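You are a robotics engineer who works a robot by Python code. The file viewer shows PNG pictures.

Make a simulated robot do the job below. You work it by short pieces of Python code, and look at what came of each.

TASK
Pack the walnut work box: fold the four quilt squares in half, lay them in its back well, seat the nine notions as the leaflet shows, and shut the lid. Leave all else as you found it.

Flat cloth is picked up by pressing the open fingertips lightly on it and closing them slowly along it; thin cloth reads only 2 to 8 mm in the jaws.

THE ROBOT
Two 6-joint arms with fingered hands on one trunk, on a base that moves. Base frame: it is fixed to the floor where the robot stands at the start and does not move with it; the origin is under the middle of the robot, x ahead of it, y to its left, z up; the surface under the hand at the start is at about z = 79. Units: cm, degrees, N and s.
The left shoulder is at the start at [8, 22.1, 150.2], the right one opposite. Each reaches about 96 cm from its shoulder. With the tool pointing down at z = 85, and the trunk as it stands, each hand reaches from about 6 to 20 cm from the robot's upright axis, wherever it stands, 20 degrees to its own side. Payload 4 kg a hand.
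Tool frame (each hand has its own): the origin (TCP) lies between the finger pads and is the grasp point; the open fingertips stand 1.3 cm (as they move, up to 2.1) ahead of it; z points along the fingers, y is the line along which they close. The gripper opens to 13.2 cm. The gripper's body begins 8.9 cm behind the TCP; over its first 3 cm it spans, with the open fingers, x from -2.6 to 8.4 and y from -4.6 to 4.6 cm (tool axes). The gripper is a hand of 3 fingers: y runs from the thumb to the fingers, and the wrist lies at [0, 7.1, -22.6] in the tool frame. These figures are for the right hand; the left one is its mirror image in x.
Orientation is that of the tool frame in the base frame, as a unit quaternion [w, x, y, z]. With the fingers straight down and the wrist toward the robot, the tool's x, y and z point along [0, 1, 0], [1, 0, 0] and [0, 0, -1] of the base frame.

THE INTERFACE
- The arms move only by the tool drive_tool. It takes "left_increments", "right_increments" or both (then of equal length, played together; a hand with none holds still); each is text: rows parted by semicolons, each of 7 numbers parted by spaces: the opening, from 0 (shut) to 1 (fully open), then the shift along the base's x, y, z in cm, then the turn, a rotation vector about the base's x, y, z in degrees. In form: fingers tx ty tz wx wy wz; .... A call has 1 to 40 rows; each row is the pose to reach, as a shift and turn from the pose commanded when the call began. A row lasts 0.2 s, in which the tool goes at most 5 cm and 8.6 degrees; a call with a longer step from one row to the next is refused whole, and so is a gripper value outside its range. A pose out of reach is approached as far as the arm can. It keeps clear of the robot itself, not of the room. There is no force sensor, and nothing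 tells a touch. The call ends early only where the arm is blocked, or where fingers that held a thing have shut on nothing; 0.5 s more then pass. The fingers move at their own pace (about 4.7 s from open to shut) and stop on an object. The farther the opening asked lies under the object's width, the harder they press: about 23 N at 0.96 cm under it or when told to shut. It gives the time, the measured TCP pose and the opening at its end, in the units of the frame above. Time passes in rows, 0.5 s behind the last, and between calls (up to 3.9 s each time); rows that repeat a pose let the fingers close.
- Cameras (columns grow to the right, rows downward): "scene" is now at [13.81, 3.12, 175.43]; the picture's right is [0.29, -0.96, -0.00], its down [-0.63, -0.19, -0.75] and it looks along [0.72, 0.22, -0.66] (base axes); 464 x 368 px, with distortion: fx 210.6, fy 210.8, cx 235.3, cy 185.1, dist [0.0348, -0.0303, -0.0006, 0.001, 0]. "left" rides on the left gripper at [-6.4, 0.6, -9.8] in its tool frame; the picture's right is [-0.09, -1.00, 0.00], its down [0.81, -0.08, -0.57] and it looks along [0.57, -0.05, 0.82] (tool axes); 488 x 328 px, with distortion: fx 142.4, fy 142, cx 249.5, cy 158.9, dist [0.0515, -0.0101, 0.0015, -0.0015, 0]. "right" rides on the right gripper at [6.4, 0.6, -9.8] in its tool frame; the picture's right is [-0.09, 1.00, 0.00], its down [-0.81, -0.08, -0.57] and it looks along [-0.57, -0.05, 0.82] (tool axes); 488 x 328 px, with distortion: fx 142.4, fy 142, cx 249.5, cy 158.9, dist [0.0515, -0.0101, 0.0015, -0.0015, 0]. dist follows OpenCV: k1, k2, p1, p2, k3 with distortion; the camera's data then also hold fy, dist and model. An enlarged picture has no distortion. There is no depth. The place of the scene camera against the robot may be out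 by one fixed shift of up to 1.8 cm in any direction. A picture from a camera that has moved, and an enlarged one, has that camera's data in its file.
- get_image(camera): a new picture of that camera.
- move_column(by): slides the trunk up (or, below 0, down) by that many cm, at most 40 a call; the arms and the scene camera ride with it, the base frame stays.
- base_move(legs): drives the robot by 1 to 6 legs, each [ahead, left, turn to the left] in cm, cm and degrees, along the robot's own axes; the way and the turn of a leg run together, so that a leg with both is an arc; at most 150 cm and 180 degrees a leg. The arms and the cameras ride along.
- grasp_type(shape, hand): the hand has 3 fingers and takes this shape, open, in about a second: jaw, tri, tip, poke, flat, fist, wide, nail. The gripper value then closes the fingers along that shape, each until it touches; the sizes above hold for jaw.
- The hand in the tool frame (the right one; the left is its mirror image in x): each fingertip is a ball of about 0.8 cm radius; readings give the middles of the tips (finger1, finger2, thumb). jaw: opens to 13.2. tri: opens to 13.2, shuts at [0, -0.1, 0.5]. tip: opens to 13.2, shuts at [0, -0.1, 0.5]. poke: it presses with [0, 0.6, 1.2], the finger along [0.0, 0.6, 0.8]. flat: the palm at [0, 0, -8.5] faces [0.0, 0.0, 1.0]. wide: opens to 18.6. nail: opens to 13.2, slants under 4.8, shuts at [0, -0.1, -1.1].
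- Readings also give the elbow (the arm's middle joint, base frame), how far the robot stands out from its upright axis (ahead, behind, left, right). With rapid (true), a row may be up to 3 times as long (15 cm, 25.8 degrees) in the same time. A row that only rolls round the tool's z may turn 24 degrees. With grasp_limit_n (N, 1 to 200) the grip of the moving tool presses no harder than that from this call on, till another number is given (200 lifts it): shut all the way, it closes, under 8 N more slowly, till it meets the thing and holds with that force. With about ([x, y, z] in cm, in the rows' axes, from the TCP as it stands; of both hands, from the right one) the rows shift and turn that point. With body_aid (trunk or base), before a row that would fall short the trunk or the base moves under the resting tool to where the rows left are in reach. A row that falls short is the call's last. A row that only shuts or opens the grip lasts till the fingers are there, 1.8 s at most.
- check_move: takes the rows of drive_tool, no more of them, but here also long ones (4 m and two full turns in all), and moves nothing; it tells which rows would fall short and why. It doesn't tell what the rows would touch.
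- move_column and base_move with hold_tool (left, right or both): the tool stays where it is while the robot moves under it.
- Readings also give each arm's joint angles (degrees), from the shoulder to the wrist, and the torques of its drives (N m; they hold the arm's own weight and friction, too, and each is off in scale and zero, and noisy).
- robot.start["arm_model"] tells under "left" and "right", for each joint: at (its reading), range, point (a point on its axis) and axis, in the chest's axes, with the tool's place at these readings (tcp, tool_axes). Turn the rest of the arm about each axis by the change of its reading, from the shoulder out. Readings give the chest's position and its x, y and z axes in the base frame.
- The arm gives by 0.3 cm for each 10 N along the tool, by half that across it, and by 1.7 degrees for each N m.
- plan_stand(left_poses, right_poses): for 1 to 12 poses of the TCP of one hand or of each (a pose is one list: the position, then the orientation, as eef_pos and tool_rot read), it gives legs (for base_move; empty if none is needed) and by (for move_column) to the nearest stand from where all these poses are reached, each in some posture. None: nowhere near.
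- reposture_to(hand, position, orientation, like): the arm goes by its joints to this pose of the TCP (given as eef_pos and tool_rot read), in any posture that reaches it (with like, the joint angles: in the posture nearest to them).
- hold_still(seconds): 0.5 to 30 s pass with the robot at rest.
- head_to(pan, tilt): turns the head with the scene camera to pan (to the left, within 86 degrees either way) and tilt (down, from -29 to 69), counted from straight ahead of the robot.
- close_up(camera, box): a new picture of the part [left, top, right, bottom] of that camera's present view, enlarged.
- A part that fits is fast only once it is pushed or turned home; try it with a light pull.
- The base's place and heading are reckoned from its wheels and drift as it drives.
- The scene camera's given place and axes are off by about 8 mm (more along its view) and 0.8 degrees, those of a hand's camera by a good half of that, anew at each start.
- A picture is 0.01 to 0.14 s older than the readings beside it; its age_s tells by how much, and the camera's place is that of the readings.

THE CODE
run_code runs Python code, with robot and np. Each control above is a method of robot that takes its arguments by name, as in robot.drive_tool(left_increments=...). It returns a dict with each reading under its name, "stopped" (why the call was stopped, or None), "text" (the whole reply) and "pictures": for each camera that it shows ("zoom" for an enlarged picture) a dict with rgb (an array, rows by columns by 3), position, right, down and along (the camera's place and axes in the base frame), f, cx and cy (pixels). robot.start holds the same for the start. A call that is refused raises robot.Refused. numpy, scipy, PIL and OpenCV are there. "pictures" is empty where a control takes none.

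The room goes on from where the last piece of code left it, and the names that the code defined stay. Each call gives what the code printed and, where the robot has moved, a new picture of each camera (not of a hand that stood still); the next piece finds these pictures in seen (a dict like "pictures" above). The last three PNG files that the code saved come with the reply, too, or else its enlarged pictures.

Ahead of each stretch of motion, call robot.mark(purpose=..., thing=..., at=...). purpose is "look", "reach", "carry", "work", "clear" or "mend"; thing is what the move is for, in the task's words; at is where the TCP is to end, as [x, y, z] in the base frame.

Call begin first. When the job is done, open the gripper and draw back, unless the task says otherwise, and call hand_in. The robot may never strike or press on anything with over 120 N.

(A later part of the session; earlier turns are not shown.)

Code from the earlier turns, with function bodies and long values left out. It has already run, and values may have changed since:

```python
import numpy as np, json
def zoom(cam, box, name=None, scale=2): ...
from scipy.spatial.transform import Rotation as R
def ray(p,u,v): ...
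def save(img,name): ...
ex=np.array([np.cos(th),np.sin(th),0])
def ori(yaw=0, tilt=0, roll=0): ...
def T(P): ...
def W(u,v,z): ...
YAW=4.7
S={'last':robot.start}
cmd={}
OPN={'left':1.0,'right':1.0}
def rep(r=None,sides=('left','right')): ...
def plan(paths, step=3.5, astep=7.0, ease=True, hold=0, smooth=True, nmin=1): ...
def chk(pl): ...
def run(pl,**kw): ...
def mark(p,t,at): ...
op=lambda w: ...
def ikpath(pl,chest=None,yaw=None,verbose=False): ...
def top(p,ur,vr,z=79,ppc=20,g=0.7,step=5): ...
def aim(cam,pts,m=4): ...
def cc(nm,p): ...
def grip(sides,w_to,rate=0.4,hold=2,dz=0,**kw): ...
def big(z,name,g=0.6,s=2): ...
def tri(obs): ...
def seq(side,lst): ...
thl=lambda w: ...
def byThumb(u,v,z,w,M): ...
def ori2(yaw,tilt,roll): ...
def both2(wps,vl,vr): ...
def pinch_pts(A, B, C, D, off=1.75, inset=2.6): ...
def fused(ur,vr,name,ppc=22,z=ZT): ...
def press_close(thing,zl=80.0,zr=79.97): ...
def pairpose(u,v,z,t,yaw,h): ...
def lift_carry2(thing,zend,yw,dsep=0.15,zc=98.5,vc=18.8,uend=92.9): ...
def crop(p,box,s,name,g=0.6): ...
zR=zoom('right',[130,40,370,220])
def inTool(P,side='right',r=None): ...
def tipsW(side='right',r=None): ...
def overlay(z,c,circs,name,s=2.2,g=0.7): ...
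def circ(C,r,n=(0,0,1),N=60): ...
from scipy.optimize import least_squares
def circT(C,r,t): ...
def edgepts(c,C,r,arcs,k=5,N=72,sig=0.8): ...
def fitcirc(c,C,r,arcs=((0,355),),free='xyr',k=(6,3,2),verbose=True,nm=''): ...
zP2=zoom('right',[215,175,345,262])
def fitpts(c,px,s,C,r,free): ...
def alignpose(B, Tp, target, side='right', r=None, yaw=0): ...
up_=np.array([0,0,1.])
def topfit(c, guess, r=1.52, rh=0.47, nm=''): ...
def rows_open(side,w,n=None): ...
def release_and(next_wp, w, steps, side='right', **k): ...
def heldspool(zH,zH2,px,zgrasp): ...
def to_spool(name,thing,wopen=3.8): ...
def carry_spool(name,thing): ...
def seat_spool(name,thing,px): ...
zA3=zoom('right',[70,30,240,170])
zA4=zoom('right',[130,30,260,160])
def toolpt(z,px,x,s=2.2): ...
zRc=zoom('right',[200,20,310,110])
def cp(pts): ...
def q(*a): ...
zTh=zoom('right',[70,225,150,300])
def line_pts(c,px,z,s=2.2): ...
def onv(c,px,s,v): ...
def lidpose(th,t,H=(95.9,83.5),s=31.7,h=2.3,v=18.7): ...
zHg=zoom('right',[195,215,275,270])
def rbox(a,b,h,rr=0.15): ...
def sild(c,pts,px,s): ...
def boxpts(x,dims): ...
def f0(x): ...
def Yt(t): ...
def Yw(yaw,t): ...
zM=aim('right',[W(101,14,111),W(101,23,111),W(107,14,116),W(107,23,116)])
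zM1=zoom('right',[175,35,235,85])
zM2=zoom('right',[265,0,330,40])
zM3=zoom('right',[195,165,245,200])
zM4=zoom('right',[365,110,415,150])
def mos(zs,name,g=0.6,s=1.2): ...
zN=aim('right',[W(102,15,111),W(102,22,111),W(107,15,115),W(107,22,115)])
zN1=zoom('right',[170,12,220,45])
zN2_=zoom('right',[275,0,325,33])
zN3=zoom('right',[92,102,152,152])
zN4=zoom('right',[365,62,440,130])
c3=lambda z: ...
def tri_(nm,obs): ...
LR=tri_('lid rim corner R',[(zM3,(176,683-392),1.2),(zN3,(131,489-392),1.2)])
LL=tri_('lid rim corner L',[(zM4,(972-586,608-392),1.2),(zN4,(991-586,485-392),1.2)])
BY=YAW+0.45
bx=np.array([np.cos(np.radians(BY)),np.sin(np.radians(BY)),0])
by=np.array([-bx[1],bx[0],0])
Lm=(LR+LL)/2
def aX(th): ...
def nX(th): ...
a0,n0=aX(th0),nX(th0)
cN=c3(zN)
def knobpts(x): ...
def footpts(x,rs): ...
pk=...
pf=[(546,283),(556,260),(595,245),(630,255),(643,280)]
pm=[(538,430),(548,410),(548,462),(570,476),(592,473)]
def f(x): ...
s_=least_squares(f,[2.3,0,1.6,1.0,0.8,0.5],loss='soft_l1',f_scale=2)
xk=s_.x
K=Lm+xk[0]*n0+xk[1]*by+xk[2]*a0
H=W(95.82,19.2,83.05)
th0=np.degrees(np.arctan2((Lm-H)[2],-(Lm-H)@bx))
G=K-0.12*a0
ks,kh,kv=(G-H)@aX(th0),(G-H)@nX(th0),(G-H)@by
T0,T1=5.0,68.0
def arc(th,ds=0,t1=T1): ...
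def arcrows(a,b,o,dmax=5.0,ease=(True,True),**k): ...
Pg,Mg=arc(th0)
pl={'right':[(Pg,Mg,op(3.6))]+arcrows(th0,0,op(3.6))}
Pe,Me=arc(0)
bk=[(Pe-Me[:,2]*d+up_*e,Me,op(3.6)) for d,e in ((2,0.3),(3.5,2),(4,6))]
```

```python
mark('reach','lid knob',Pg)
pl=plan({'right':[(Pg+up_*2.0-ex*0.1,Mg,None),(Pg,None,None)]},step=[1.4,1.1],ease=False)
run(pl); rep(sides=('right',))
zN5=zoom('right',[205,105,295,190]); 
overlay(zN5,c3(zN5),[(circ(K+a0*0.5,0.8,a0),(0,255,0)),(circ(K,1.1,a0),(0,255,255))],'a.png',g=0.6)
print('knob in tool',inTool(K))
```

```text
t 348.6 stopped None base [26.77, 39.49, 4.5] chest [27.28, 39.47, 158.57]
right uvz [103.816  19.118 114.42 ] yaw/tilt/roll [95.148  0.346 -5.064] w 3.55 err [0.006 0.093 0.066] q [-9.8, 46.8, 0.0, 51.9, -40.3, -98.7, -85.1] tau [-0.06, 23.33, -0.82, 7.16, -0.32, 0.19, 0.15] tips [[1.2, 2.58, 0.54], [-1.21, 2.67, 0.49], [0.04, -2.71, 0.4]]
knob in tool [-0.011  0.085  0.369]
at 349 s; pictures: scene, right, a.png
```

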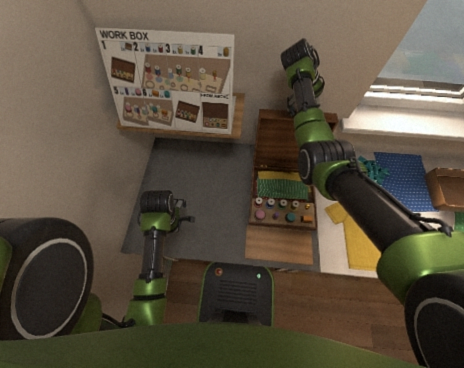

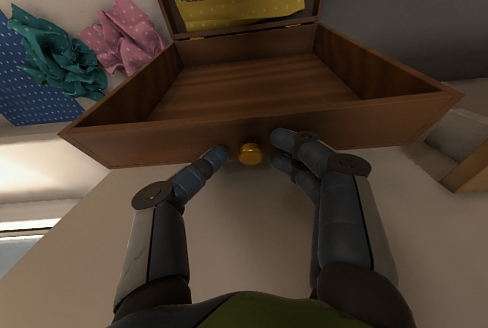

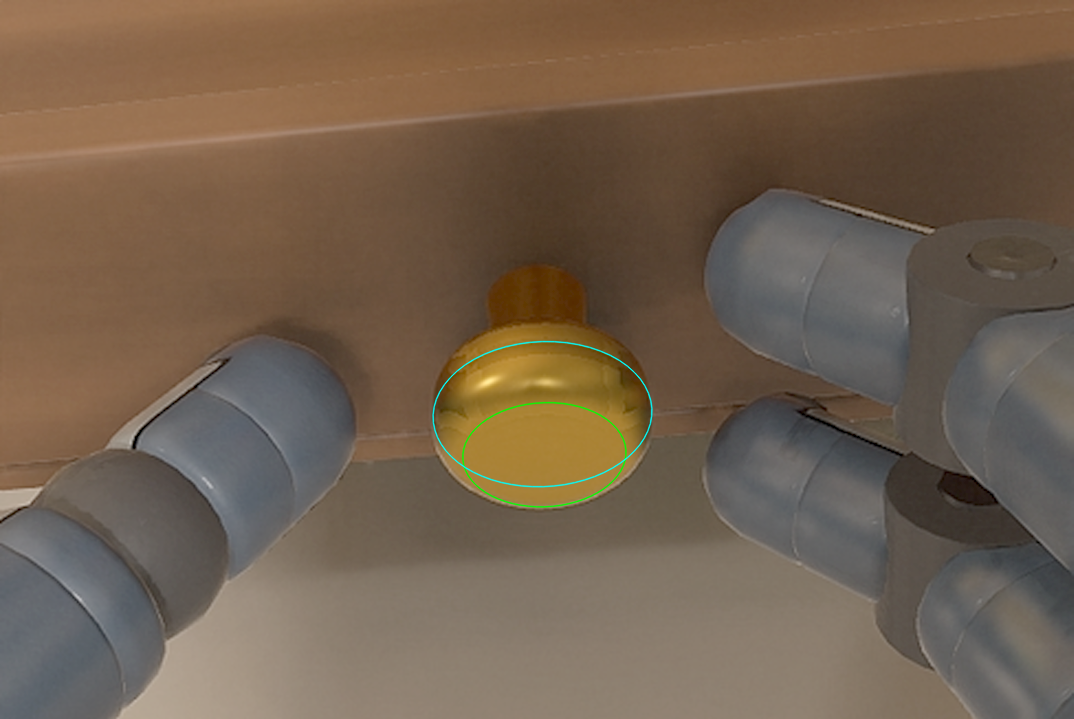

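```python
grip(['right'],0.6,rate=0.6,hold=1,grasp_limit_n=15); rep(sides=('right',))
zK0=zoom('right',[205,105,295,190]); big(zK0,'a.png',0.6,2.2)
w=S['last']['right_width']
assert 1.4<w<2.3
mark('work','lid',arc(0)[0])
pl={'right':arcrows(th0,65,OPN['right'],dmax=5.0)}
run(pl); rep(sides=('right',))
zK1=zoom('right',[205,105,295,190]); K1=H+(ks+0.12)*aX(65)+kh*nX(65)+kv*by
overlay(zK1,c3(zK1),[(circ(K1+aX(65)*0.5,0.8,aX(65)),(0,255,0)),(circ(K1,1.1,aX(65)),(0,255,255))],'b.png',g=0.6);
```

```text
t 350.7 stopped None base [26.77, 39.49, 4.5] chest [27.28, 39.41, 158.57]
right uvz [103.807  19.018 114.4  ] yaw/tilt/roll [95.033  0.351 -5.064] w 1.79 err [ 0.006 -0.007  0.046] q [-9.8, 46.7, 0.0, 52.0, -40.4, -98.7, -85.1] tau [-2.6, 23.07, -1.19, 7.38, 0.04, 0.2, 0.25] tips [[1.23, 1.4, 0.43], [-1.29, 1.34, 0.45], [0.04, -1.52, 0.22]]
t 353.2 stopped None base [26.76, 39.49, 4.6] chest [27.04, 39.45, 158.57]
right uvz [ 84.396  18.938 113.44 ] yaw/tilt/roll [ 95.312   0.001 -27.46 ] w 1.76 err [-0.037  0.063  0.138] q [-16.9, 2.1, 0.0, 115.1, -46.6, -99.7, -79.1] tau [-0.58, 7.7, -0.74, 6.84, -0.32, 0.28, 0.12] tips [[1.23, 1.4, 0.43], [-1.29, 1.34, 0.45], [-0.02, -1.45, 0.36]]
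at 353 s; pictures: scene, right, a.png, b.png
```

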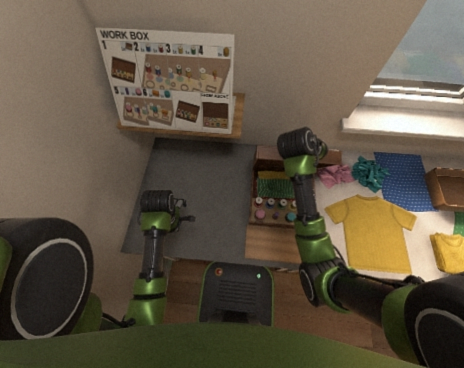

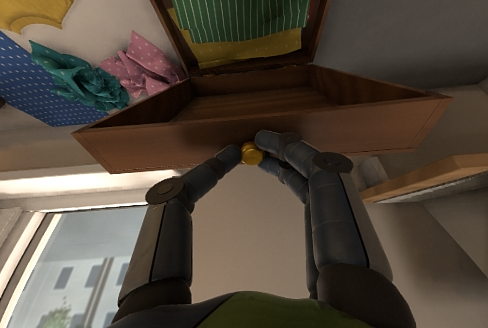

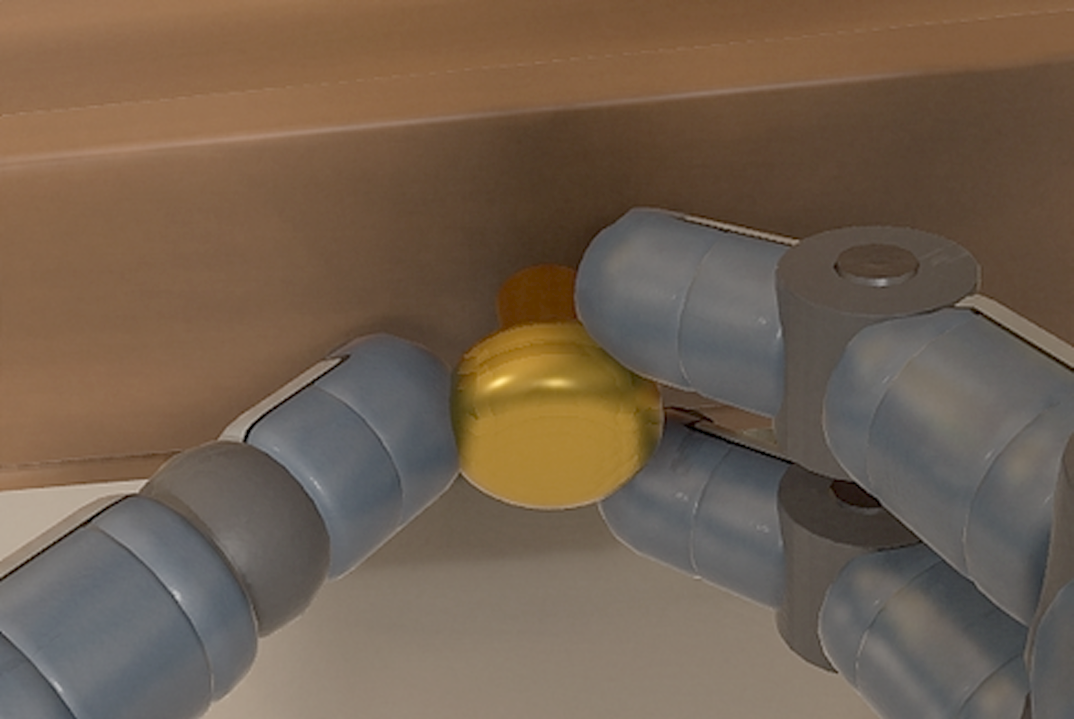

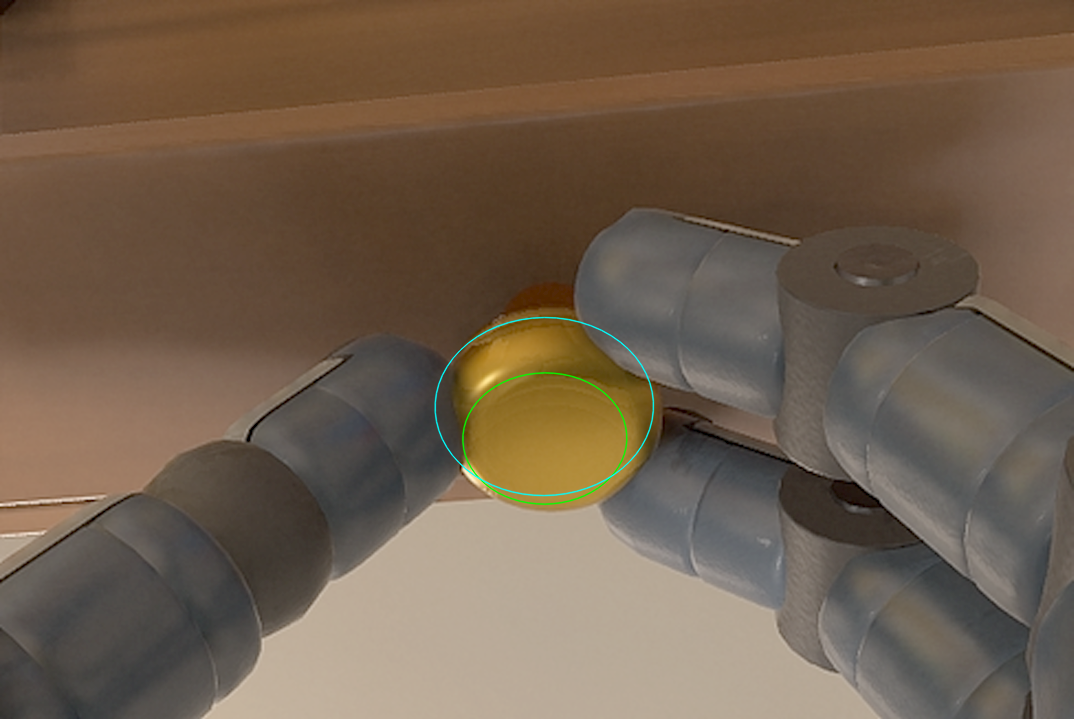

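```python
pl={'right':arcrows(65,6,OPN['right'],dmax=5.0)}
run(pl); rep(sides=('right',))
pE=robot.get_image(camera='right')['pictures']['right']
zK2=zoom('right',[205,105,295,190]); K1=H+(ks+0.12)*aX(6)+kh*nX(6)+kv*by
overlay(zK2,c3(zK2),[(circ(K1+aX(6)*0.5,0.8,aX(6)),(0,255,0)),(circ(K1,1.1,aX(6)),(0,255,255))],'b.png',g=0.6)
zE=zoom('right',[60,40,440,230]); big(zE,'a.png',0.6,2.4)
zC=aim('scene',[W(60,0,79),W(60,37,79),W(98,0,90),W(98,37,90)]); big(zC,'c.png',0.7,2.2);
```

```text
t 356.5 stopped None base [26.77, 39.49, 4.5] chest [26.98, 39.42, 158.57]
right uvz [63.952 18.753 89.14 ] yaw/tilt/roll [ 94.72    0.681 -64.497] w 1.66 err [-0.115  0.03   0.122] q [-62.9, -25.4, 0.0, 77.1, -65.5, -89.3, 23.9] tau [-0.64, -2.42, -0.13, 4.48, -0.52, -0.97, 0.38] tips [[1.23, 1.4, 0.43], [-1.21, 1.52, 0.43], [0.02, -1.23, 0.25]]
at 357 s; pictures: scene, right, b.png, a.png, c.png
```

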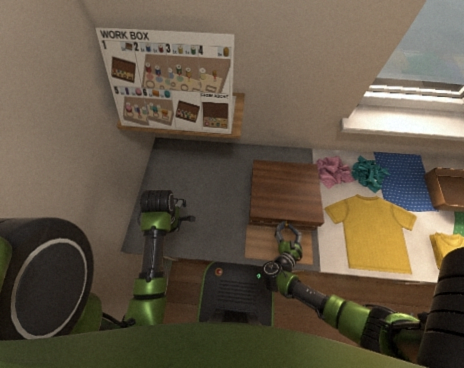

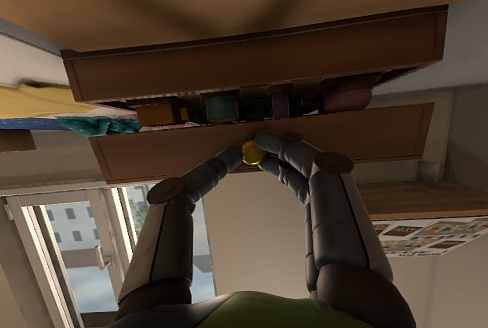

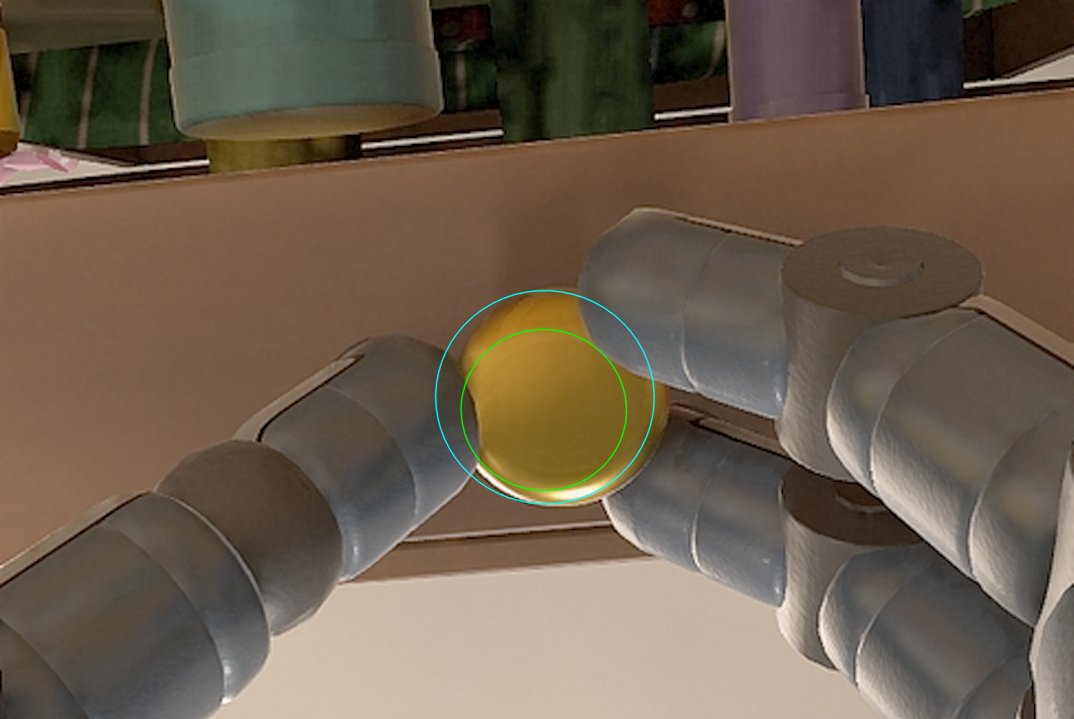

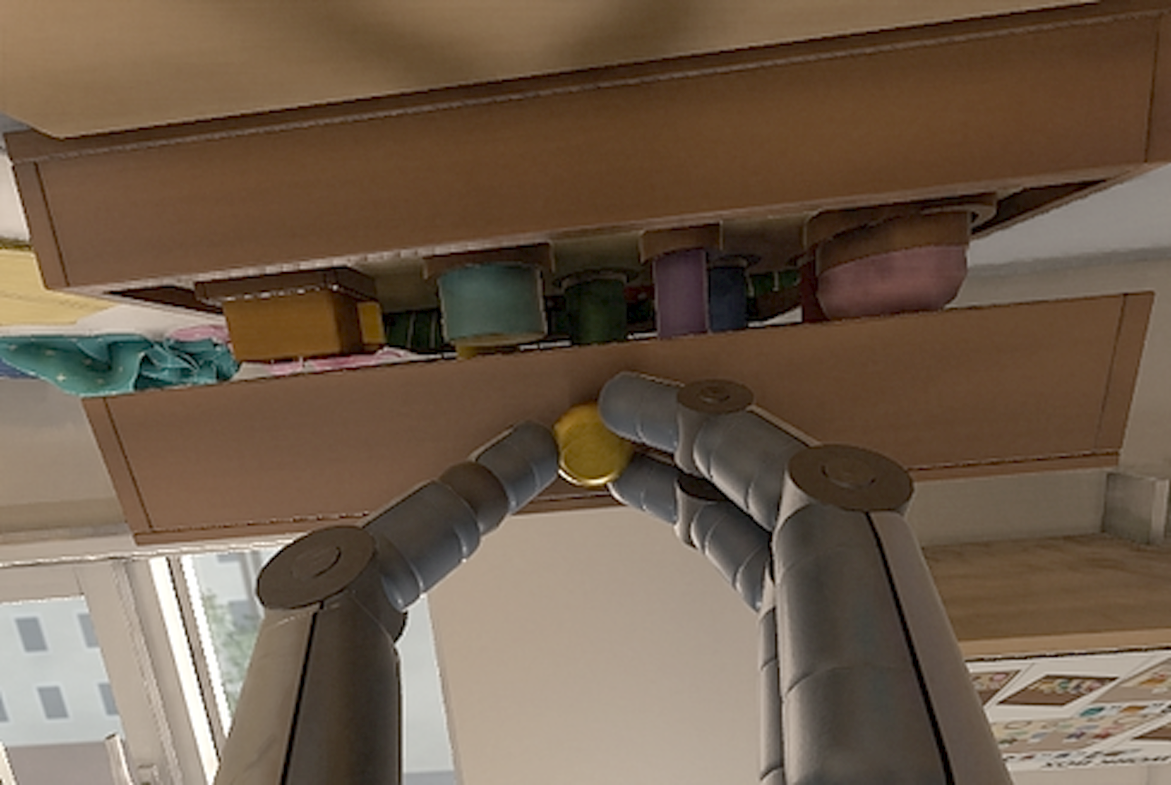

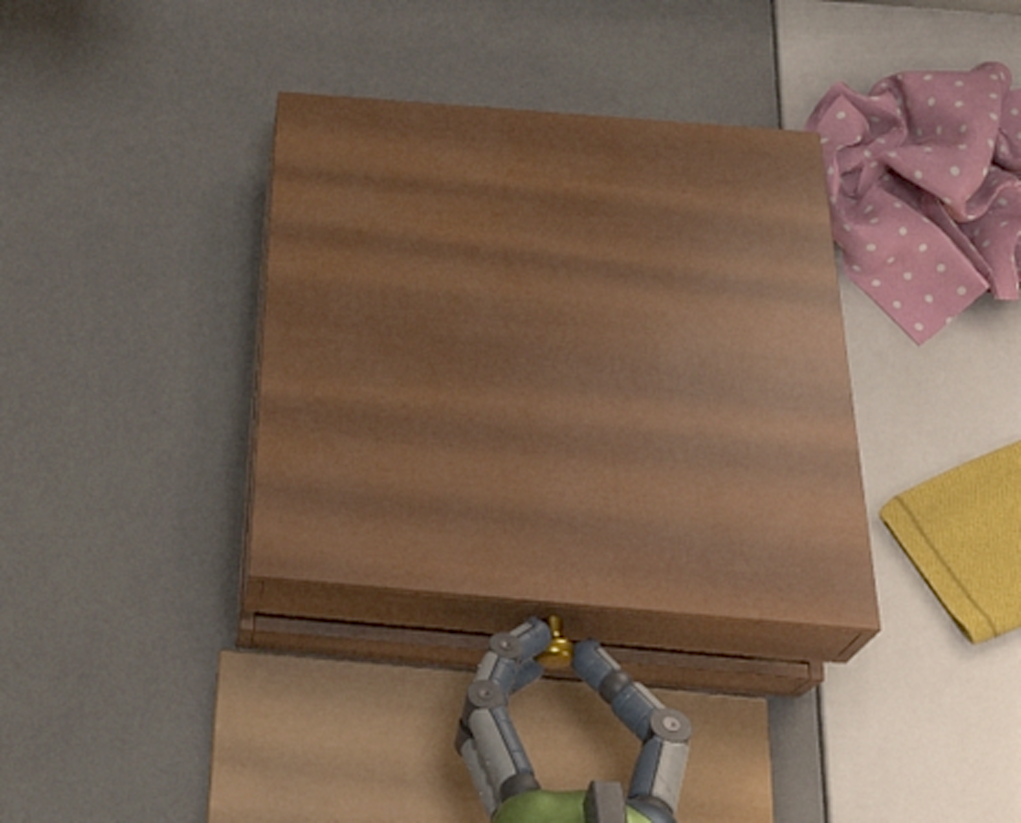

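```python
cE=c3(zE)
def onu(c,px,s,u):
    d=ray(c,px[0]/s,px[1]/s); o=np.array(c['position']); return T(o+d*(u-o@ex)/(d@ex))
e1=onu(cE,(600,224),2.4,65.75); e2=onu(cE,(600,343),2.4,65.85); print(e1,e2,'gap',e2[2]-e1[2])
P1,M1=arc(3,ds=-0.06); P2,M2=arc(1,ds=-0.12); P3,M3=arc(-0.25,ds=-0.15)
print(T(P3-cmd['right'][0]))
o_=OPN['right']
run({'right':[(*arc(4.5,ds=-0.03),o_),(*arc(2.5,ds=-0.08),o_),(*arc(1.0,ds=-0.12),o_),(*arc(0.2,ds=-0.14),o_),(P3,M3,o_)]}); rep(sides=('right',))
zE2=zoom('right',[40,40,460,230]); big(zE2,'a.png',0.6,2.4)
zE3=zoom('right',[215,90,295,180]); big(zE3,'b.png',0.6,2.2);
```

```text
[65.75  19.779 83.026] [65.85  19.521 86.141] gap 3.1151627837192137
[-0.305 -0.002 -3.476]
t 357.9 stopped None base [26.76, 39.49, 4.5] chest [26.9, 39.45, 158.59]
right uvz [63.6   18.742 85.88 ] yaw/tilt/roll [ 95.003   0.195 -68.624] w 1.66 err [-0.162  0.018  0.339] q [-67.2, -19.3, 0.0, 61.7, -65.4, -90.0, 36.2] tau [-0.14, -1.36, -1.2, 1.48, 0.55, 0.56, -0.3] tips [[1.23, 1.4, 0.43], [-1.2, 1.39, 0.43], [0.02, -1.23, 0.25]]
at 358 s; pictures: scene, right, a.png, b.png
```

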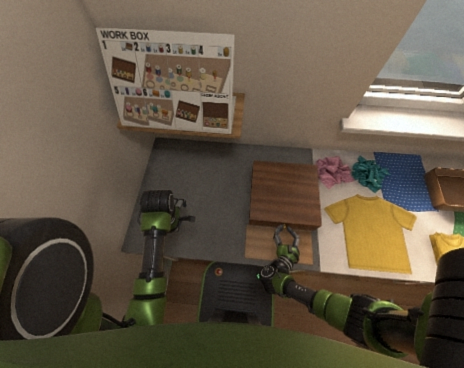

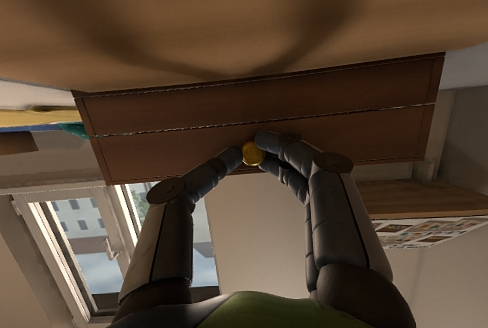

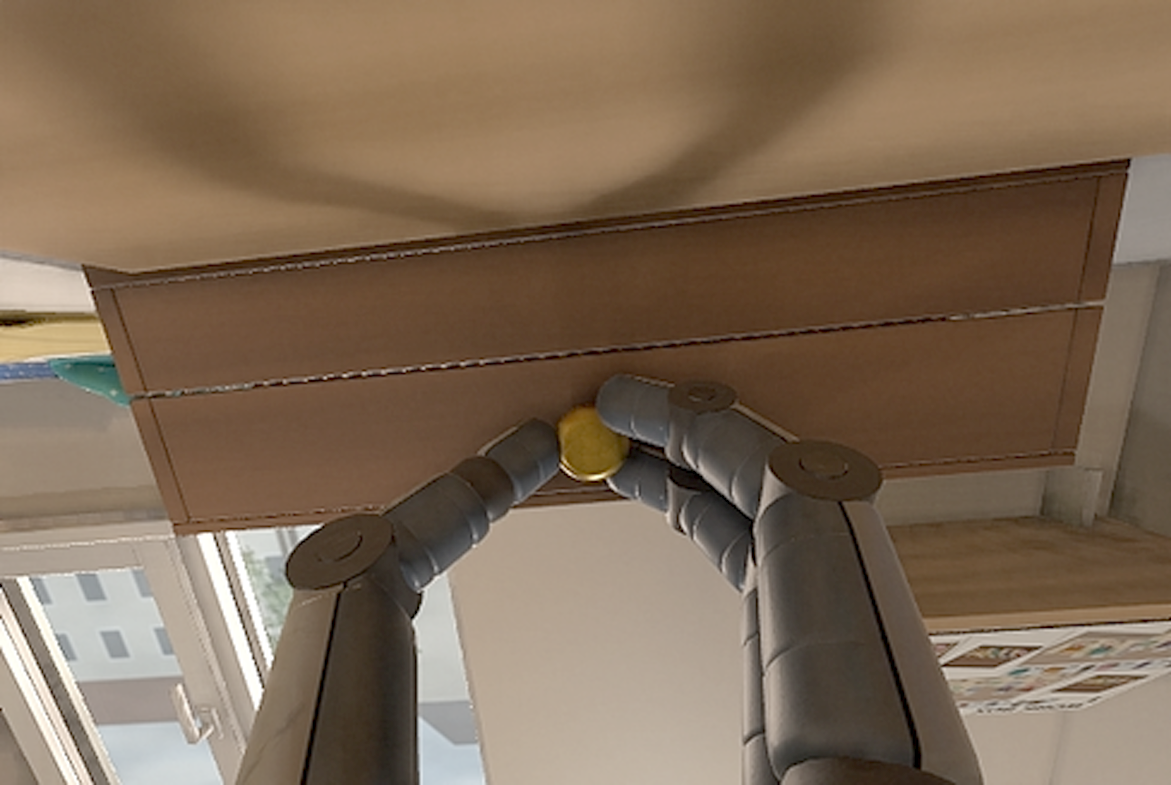

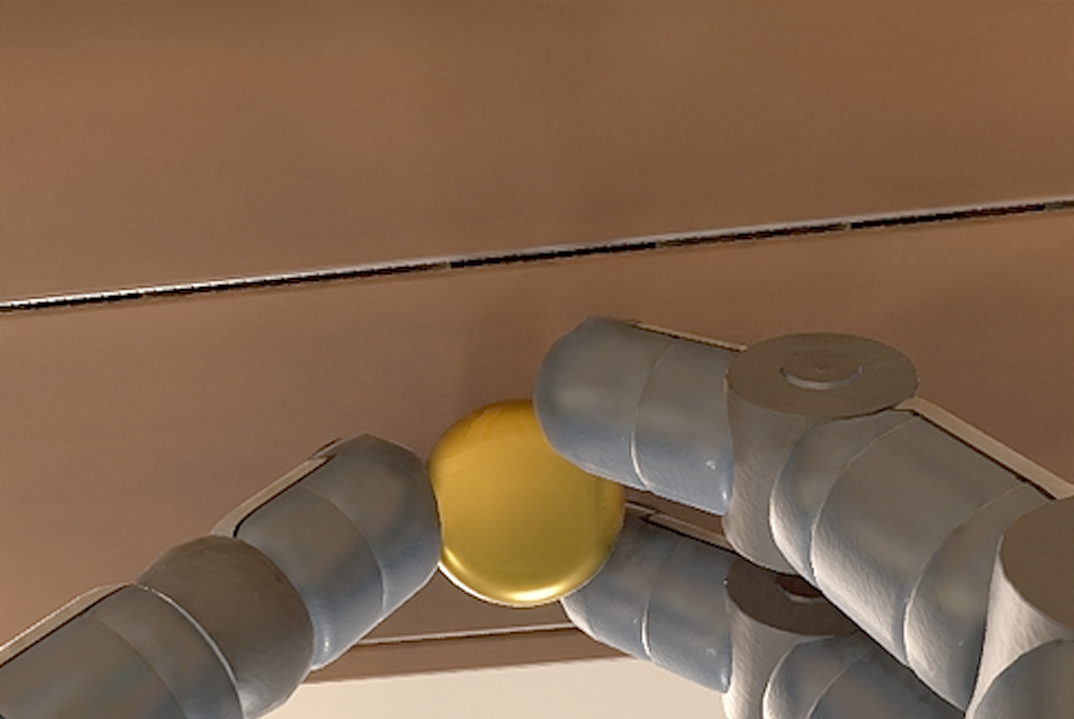

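```python
p0,M0=cmd['right']
Pend=W(56.5,15.5,97)
mark('clear','lid knob',Pend)
grip(['right'],3.6,rate=2,hold=0,dz=0.3,grasp_limit_n=200); rep(sides=('right',))
p0=cmd['right'][0]
pl=plan({'right':[(p0-M0[:,2]*2.2+up_*0.3,None,op(5)),(W(59,17.8,90.5),Yt(60),op(8)),(Pend,Yt(45),op(8))]},step=[1.4,2.5,3],astep=6)
ikpath(pl); t_=chk(pl); print(t_)
assert t_.startswith('every row')
run(pl); rep()
zC=aim('scene',[W(48,-2,79),W(48,39,79),W(100,-2,90),W(100,39,90)]); big(zC,'a.png',0.7,2.4)
pE=robot.get_image(camera='right')['pictures']['right']; crop(pE,[0,0,488,328],2.4,'b.png',0.7)
pS=robot.get_image(camera='scene')['pictures']['scene']; crop(pS,[0,0,464,368],2.5,'c.png',0.8)
```

```text
t 358.9 stopped None base [26.77, 39.49, 4.6] chest [27.01, 39.39, 158.56]
right uvz [63.697 18.704 85.92 ] yaw/tilt/roll [ 95.042   0.324 -68.213] w 3.55 err [-0.062 -0.012  0.079] q [-66.7, -19.6, 0.0, 62.5, -65.6, -89.7, 35.4] tau [-0.98, -1.79, -1.11, 3.71, -0.49, -0.65, 0.28] tips [[1.22, 2.54, 0.53], [-1.27, 2.42, 0.51], [0.02, -2.36, 0.29]]
right maxerr 0.00 rows bad [] pitch -103.0 -90.3 elbow min 62.4 last [ -69.723  -42.587    0.     112.168  -48.115 -101.489    0.807]
every row is in reach
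right fingertips at the last pose, as now bent (base frame): [[54.3, 22.5, 95.9], [56.0, 22.8, 97.6], [55.5, 17.7, 96.9]]
t 361.4 stopped None base [26.77, 39.49, 4.5] chest [26.98, 39.32, 158.57]
left uvz [62.979 61.958 99.1  ] yaw/tilt/roll [ 4.659 27.945  0.261] w 3.94 err [-0.03 -0.05  0.16] q [7.6, -27.0, 0.0, 121.5, -1.9, -106.3, -7.9] tau [1.12, -2.32, 1.55, 6.23, 0.25, 0.07, 0.1] tips [[-1.25, 2.83, 0.52], [1.14, 2.85, 0.44], [0.0, -2.91, 0.43]]
right uvz [56.418 15.479 97.11 ] yaw/tilt/roll [ 94.223   0.596 -45.343] w 7.87 err [-0.08  -0.027  0.11 ] q [-73.1, -43.1, 0.0, 112.6, -46.5, -103.7, 3.8] tau [-0.11, -6.07, -1.14, 5.79, -0.74, -0.43, 0.28] tips [[1.22, 4.77, 0.49], [-1.17, 4.84, 0.56], [0.03, -4.88, 0.38]]
at 361 s; pictures: scene, right, a.png, b.png, c.png
```

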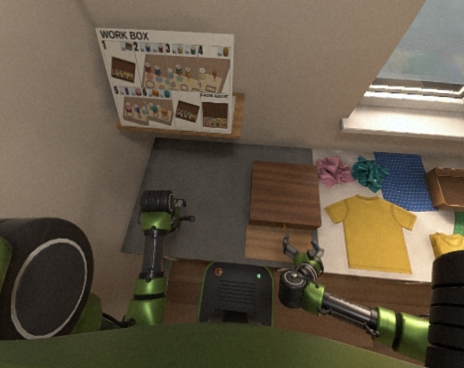

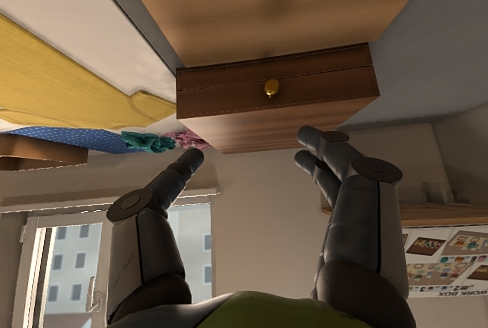

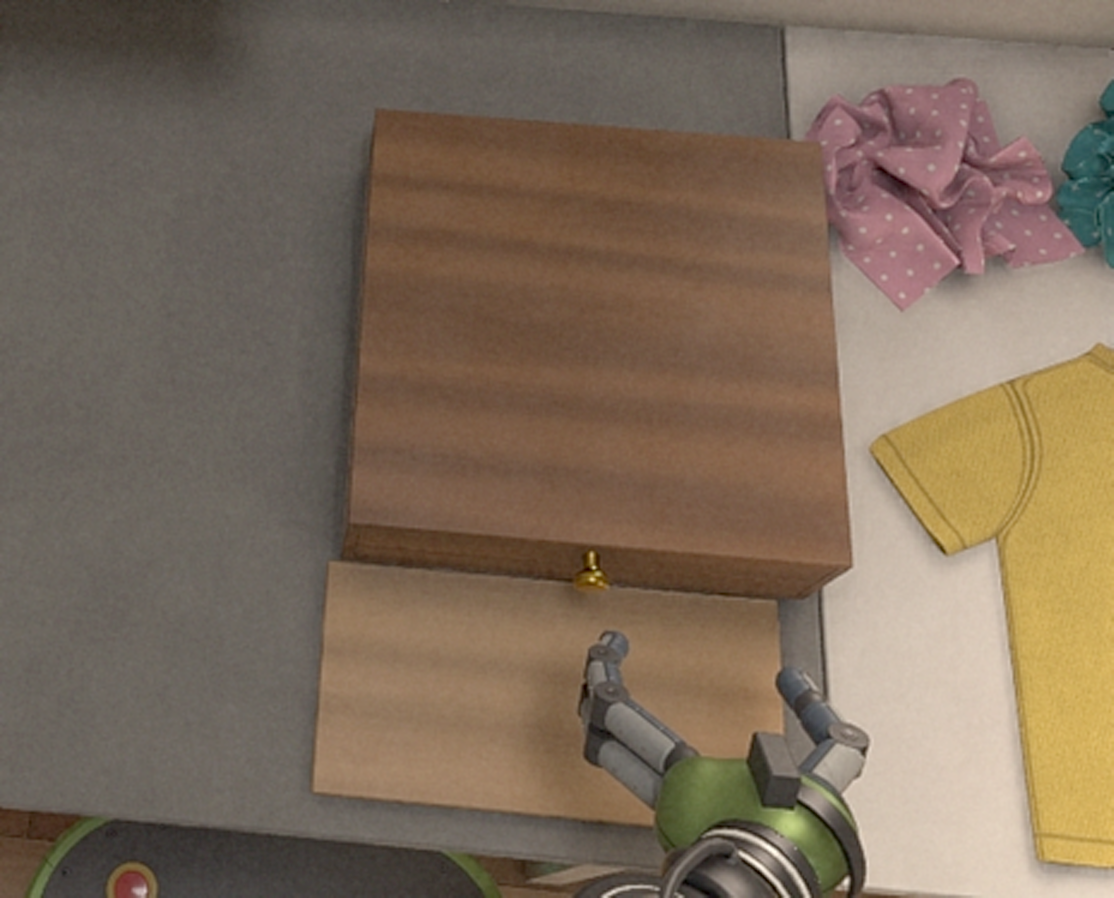

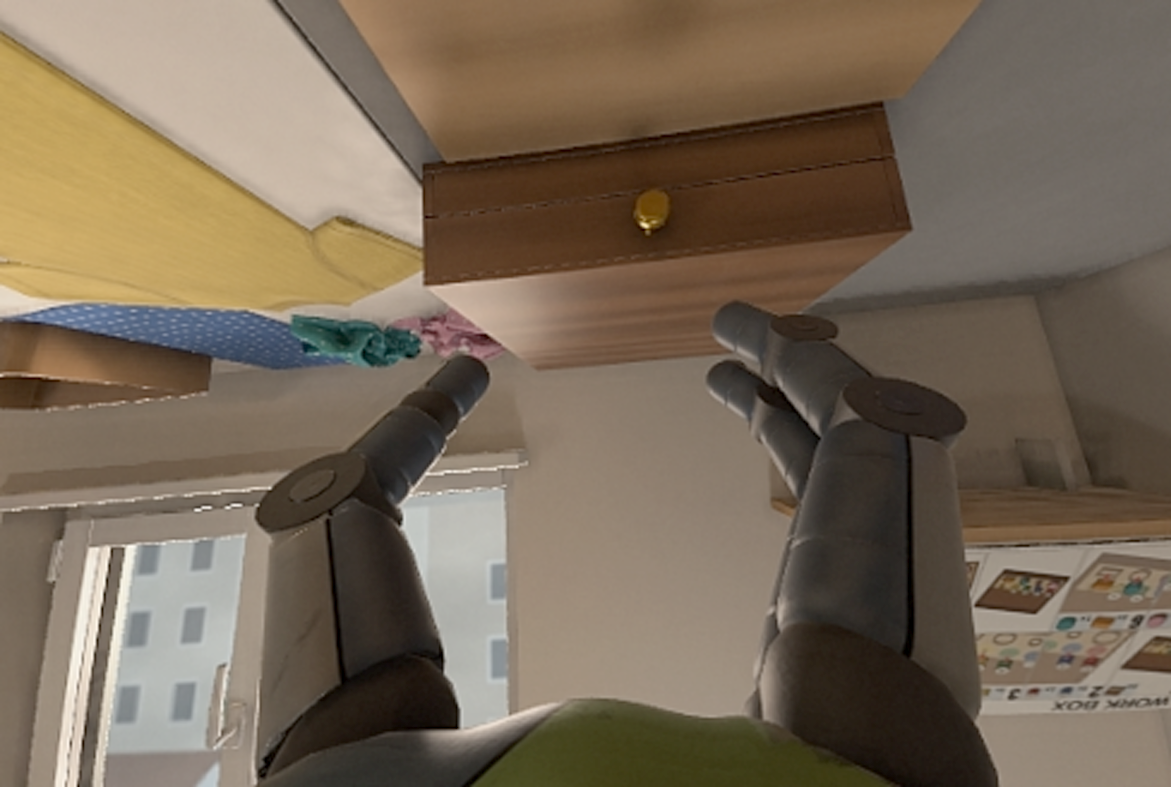

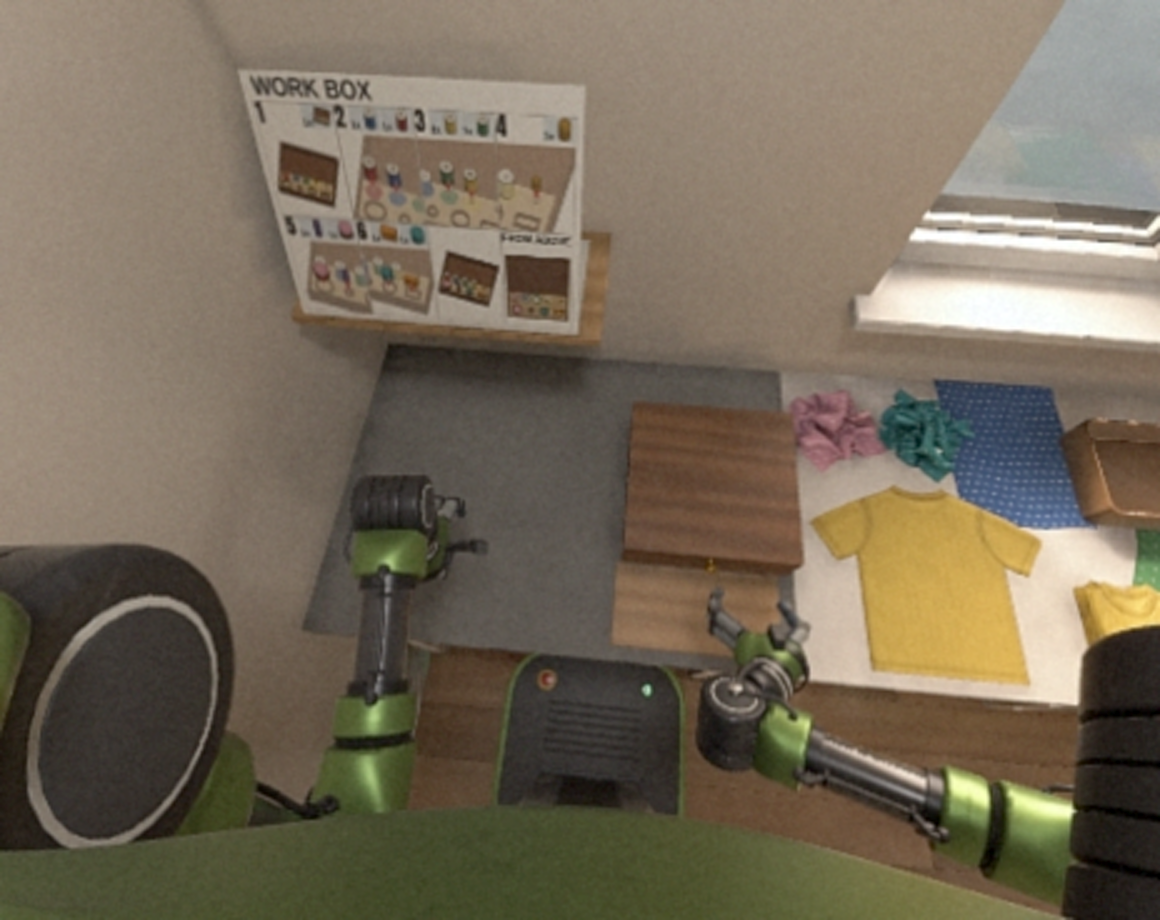

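```python
zZ=aim('right',[W(65.7,2,79),W(65.7,36,79),W(65.7,2,88.5),W(65.7,36,88.5)]); big(zZ,'a.png',0.6,2.4)
try:
    zZl=aim('left',[W(65,34.5,79),W(97,34.5,79),W(65,34.5,88.5),W(97,34.5,88.5)]); big(zZl,'b.png',0.6,2.2)
except Exception as e: print('left',e)
p_0=robot.start['pictures']['scene']
A=top(cc('scene',p_0),(45,112),(-60,92),79,6,0.7,10); B=top(cc('scene',pS),(45,112),(-60,92),79,6,0.7,10)
print(A.shape); save(np.vstack([A,B]),'c.png')
```

```text
(402, 912, 3)
at 361 s; pictures: a.png, b.png, c.png
```

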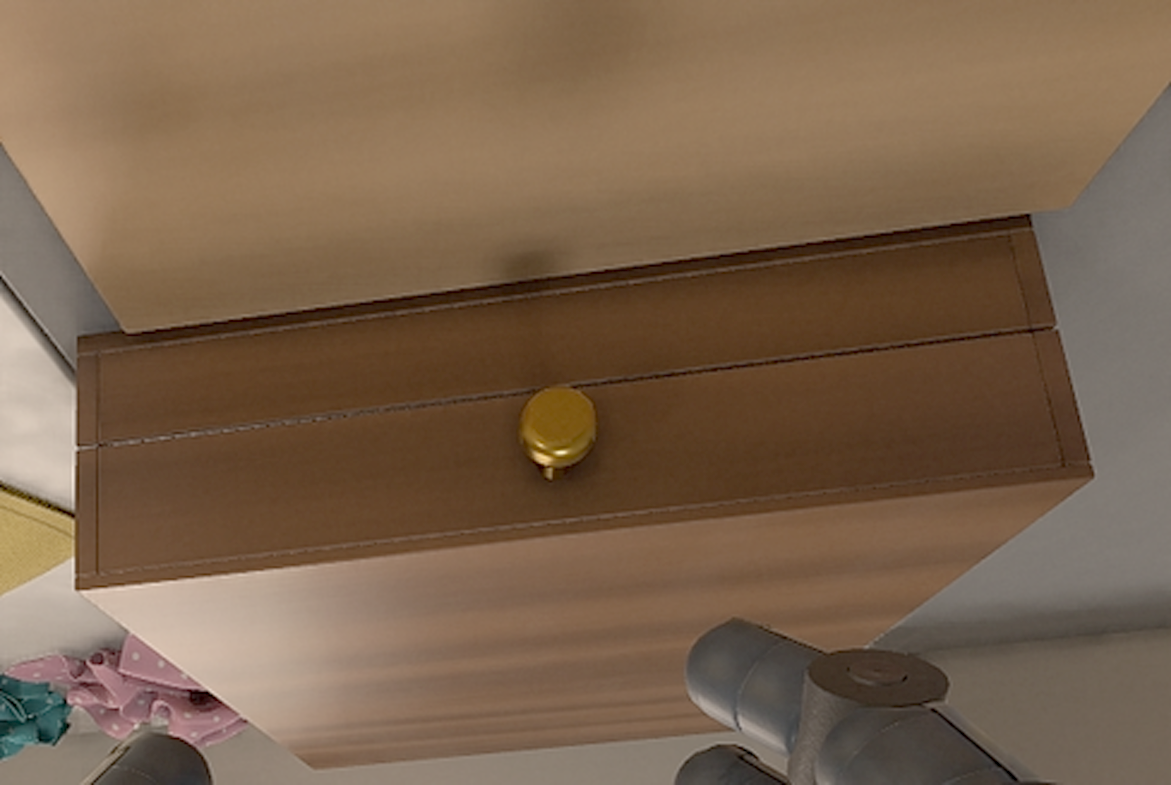

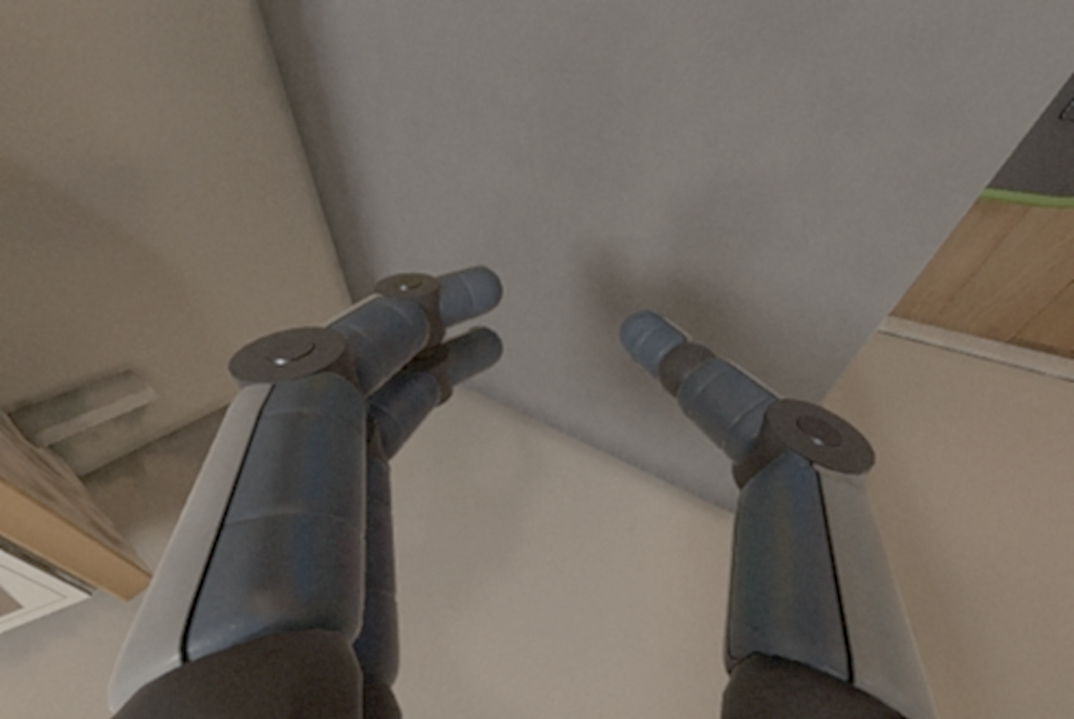

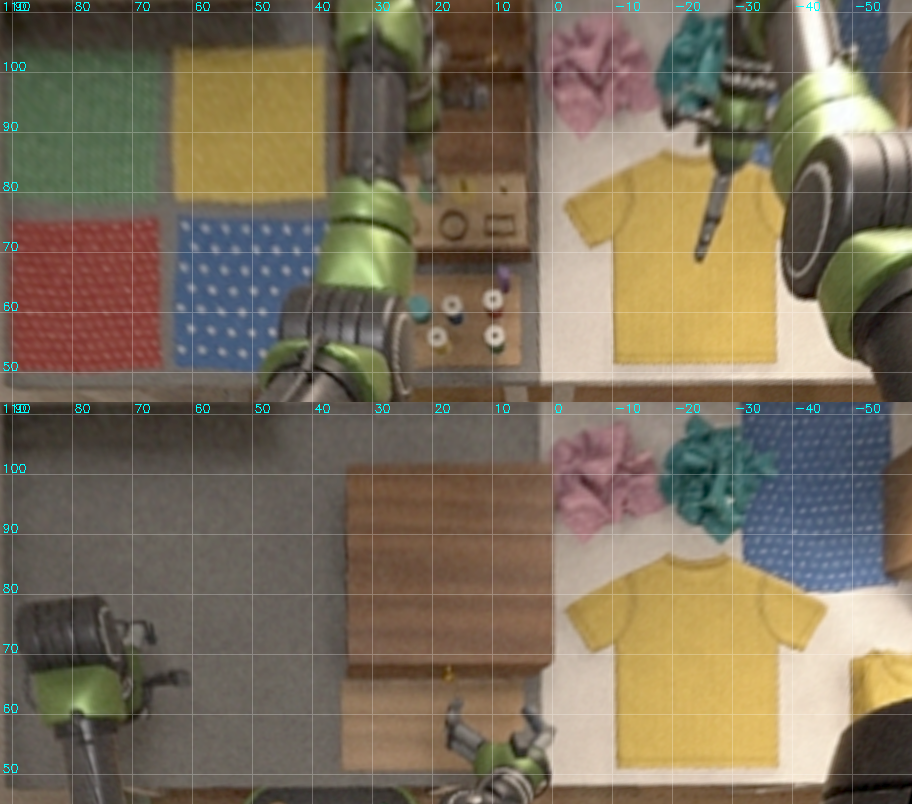

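Request:
hand_in()

```text
Handed in.
```

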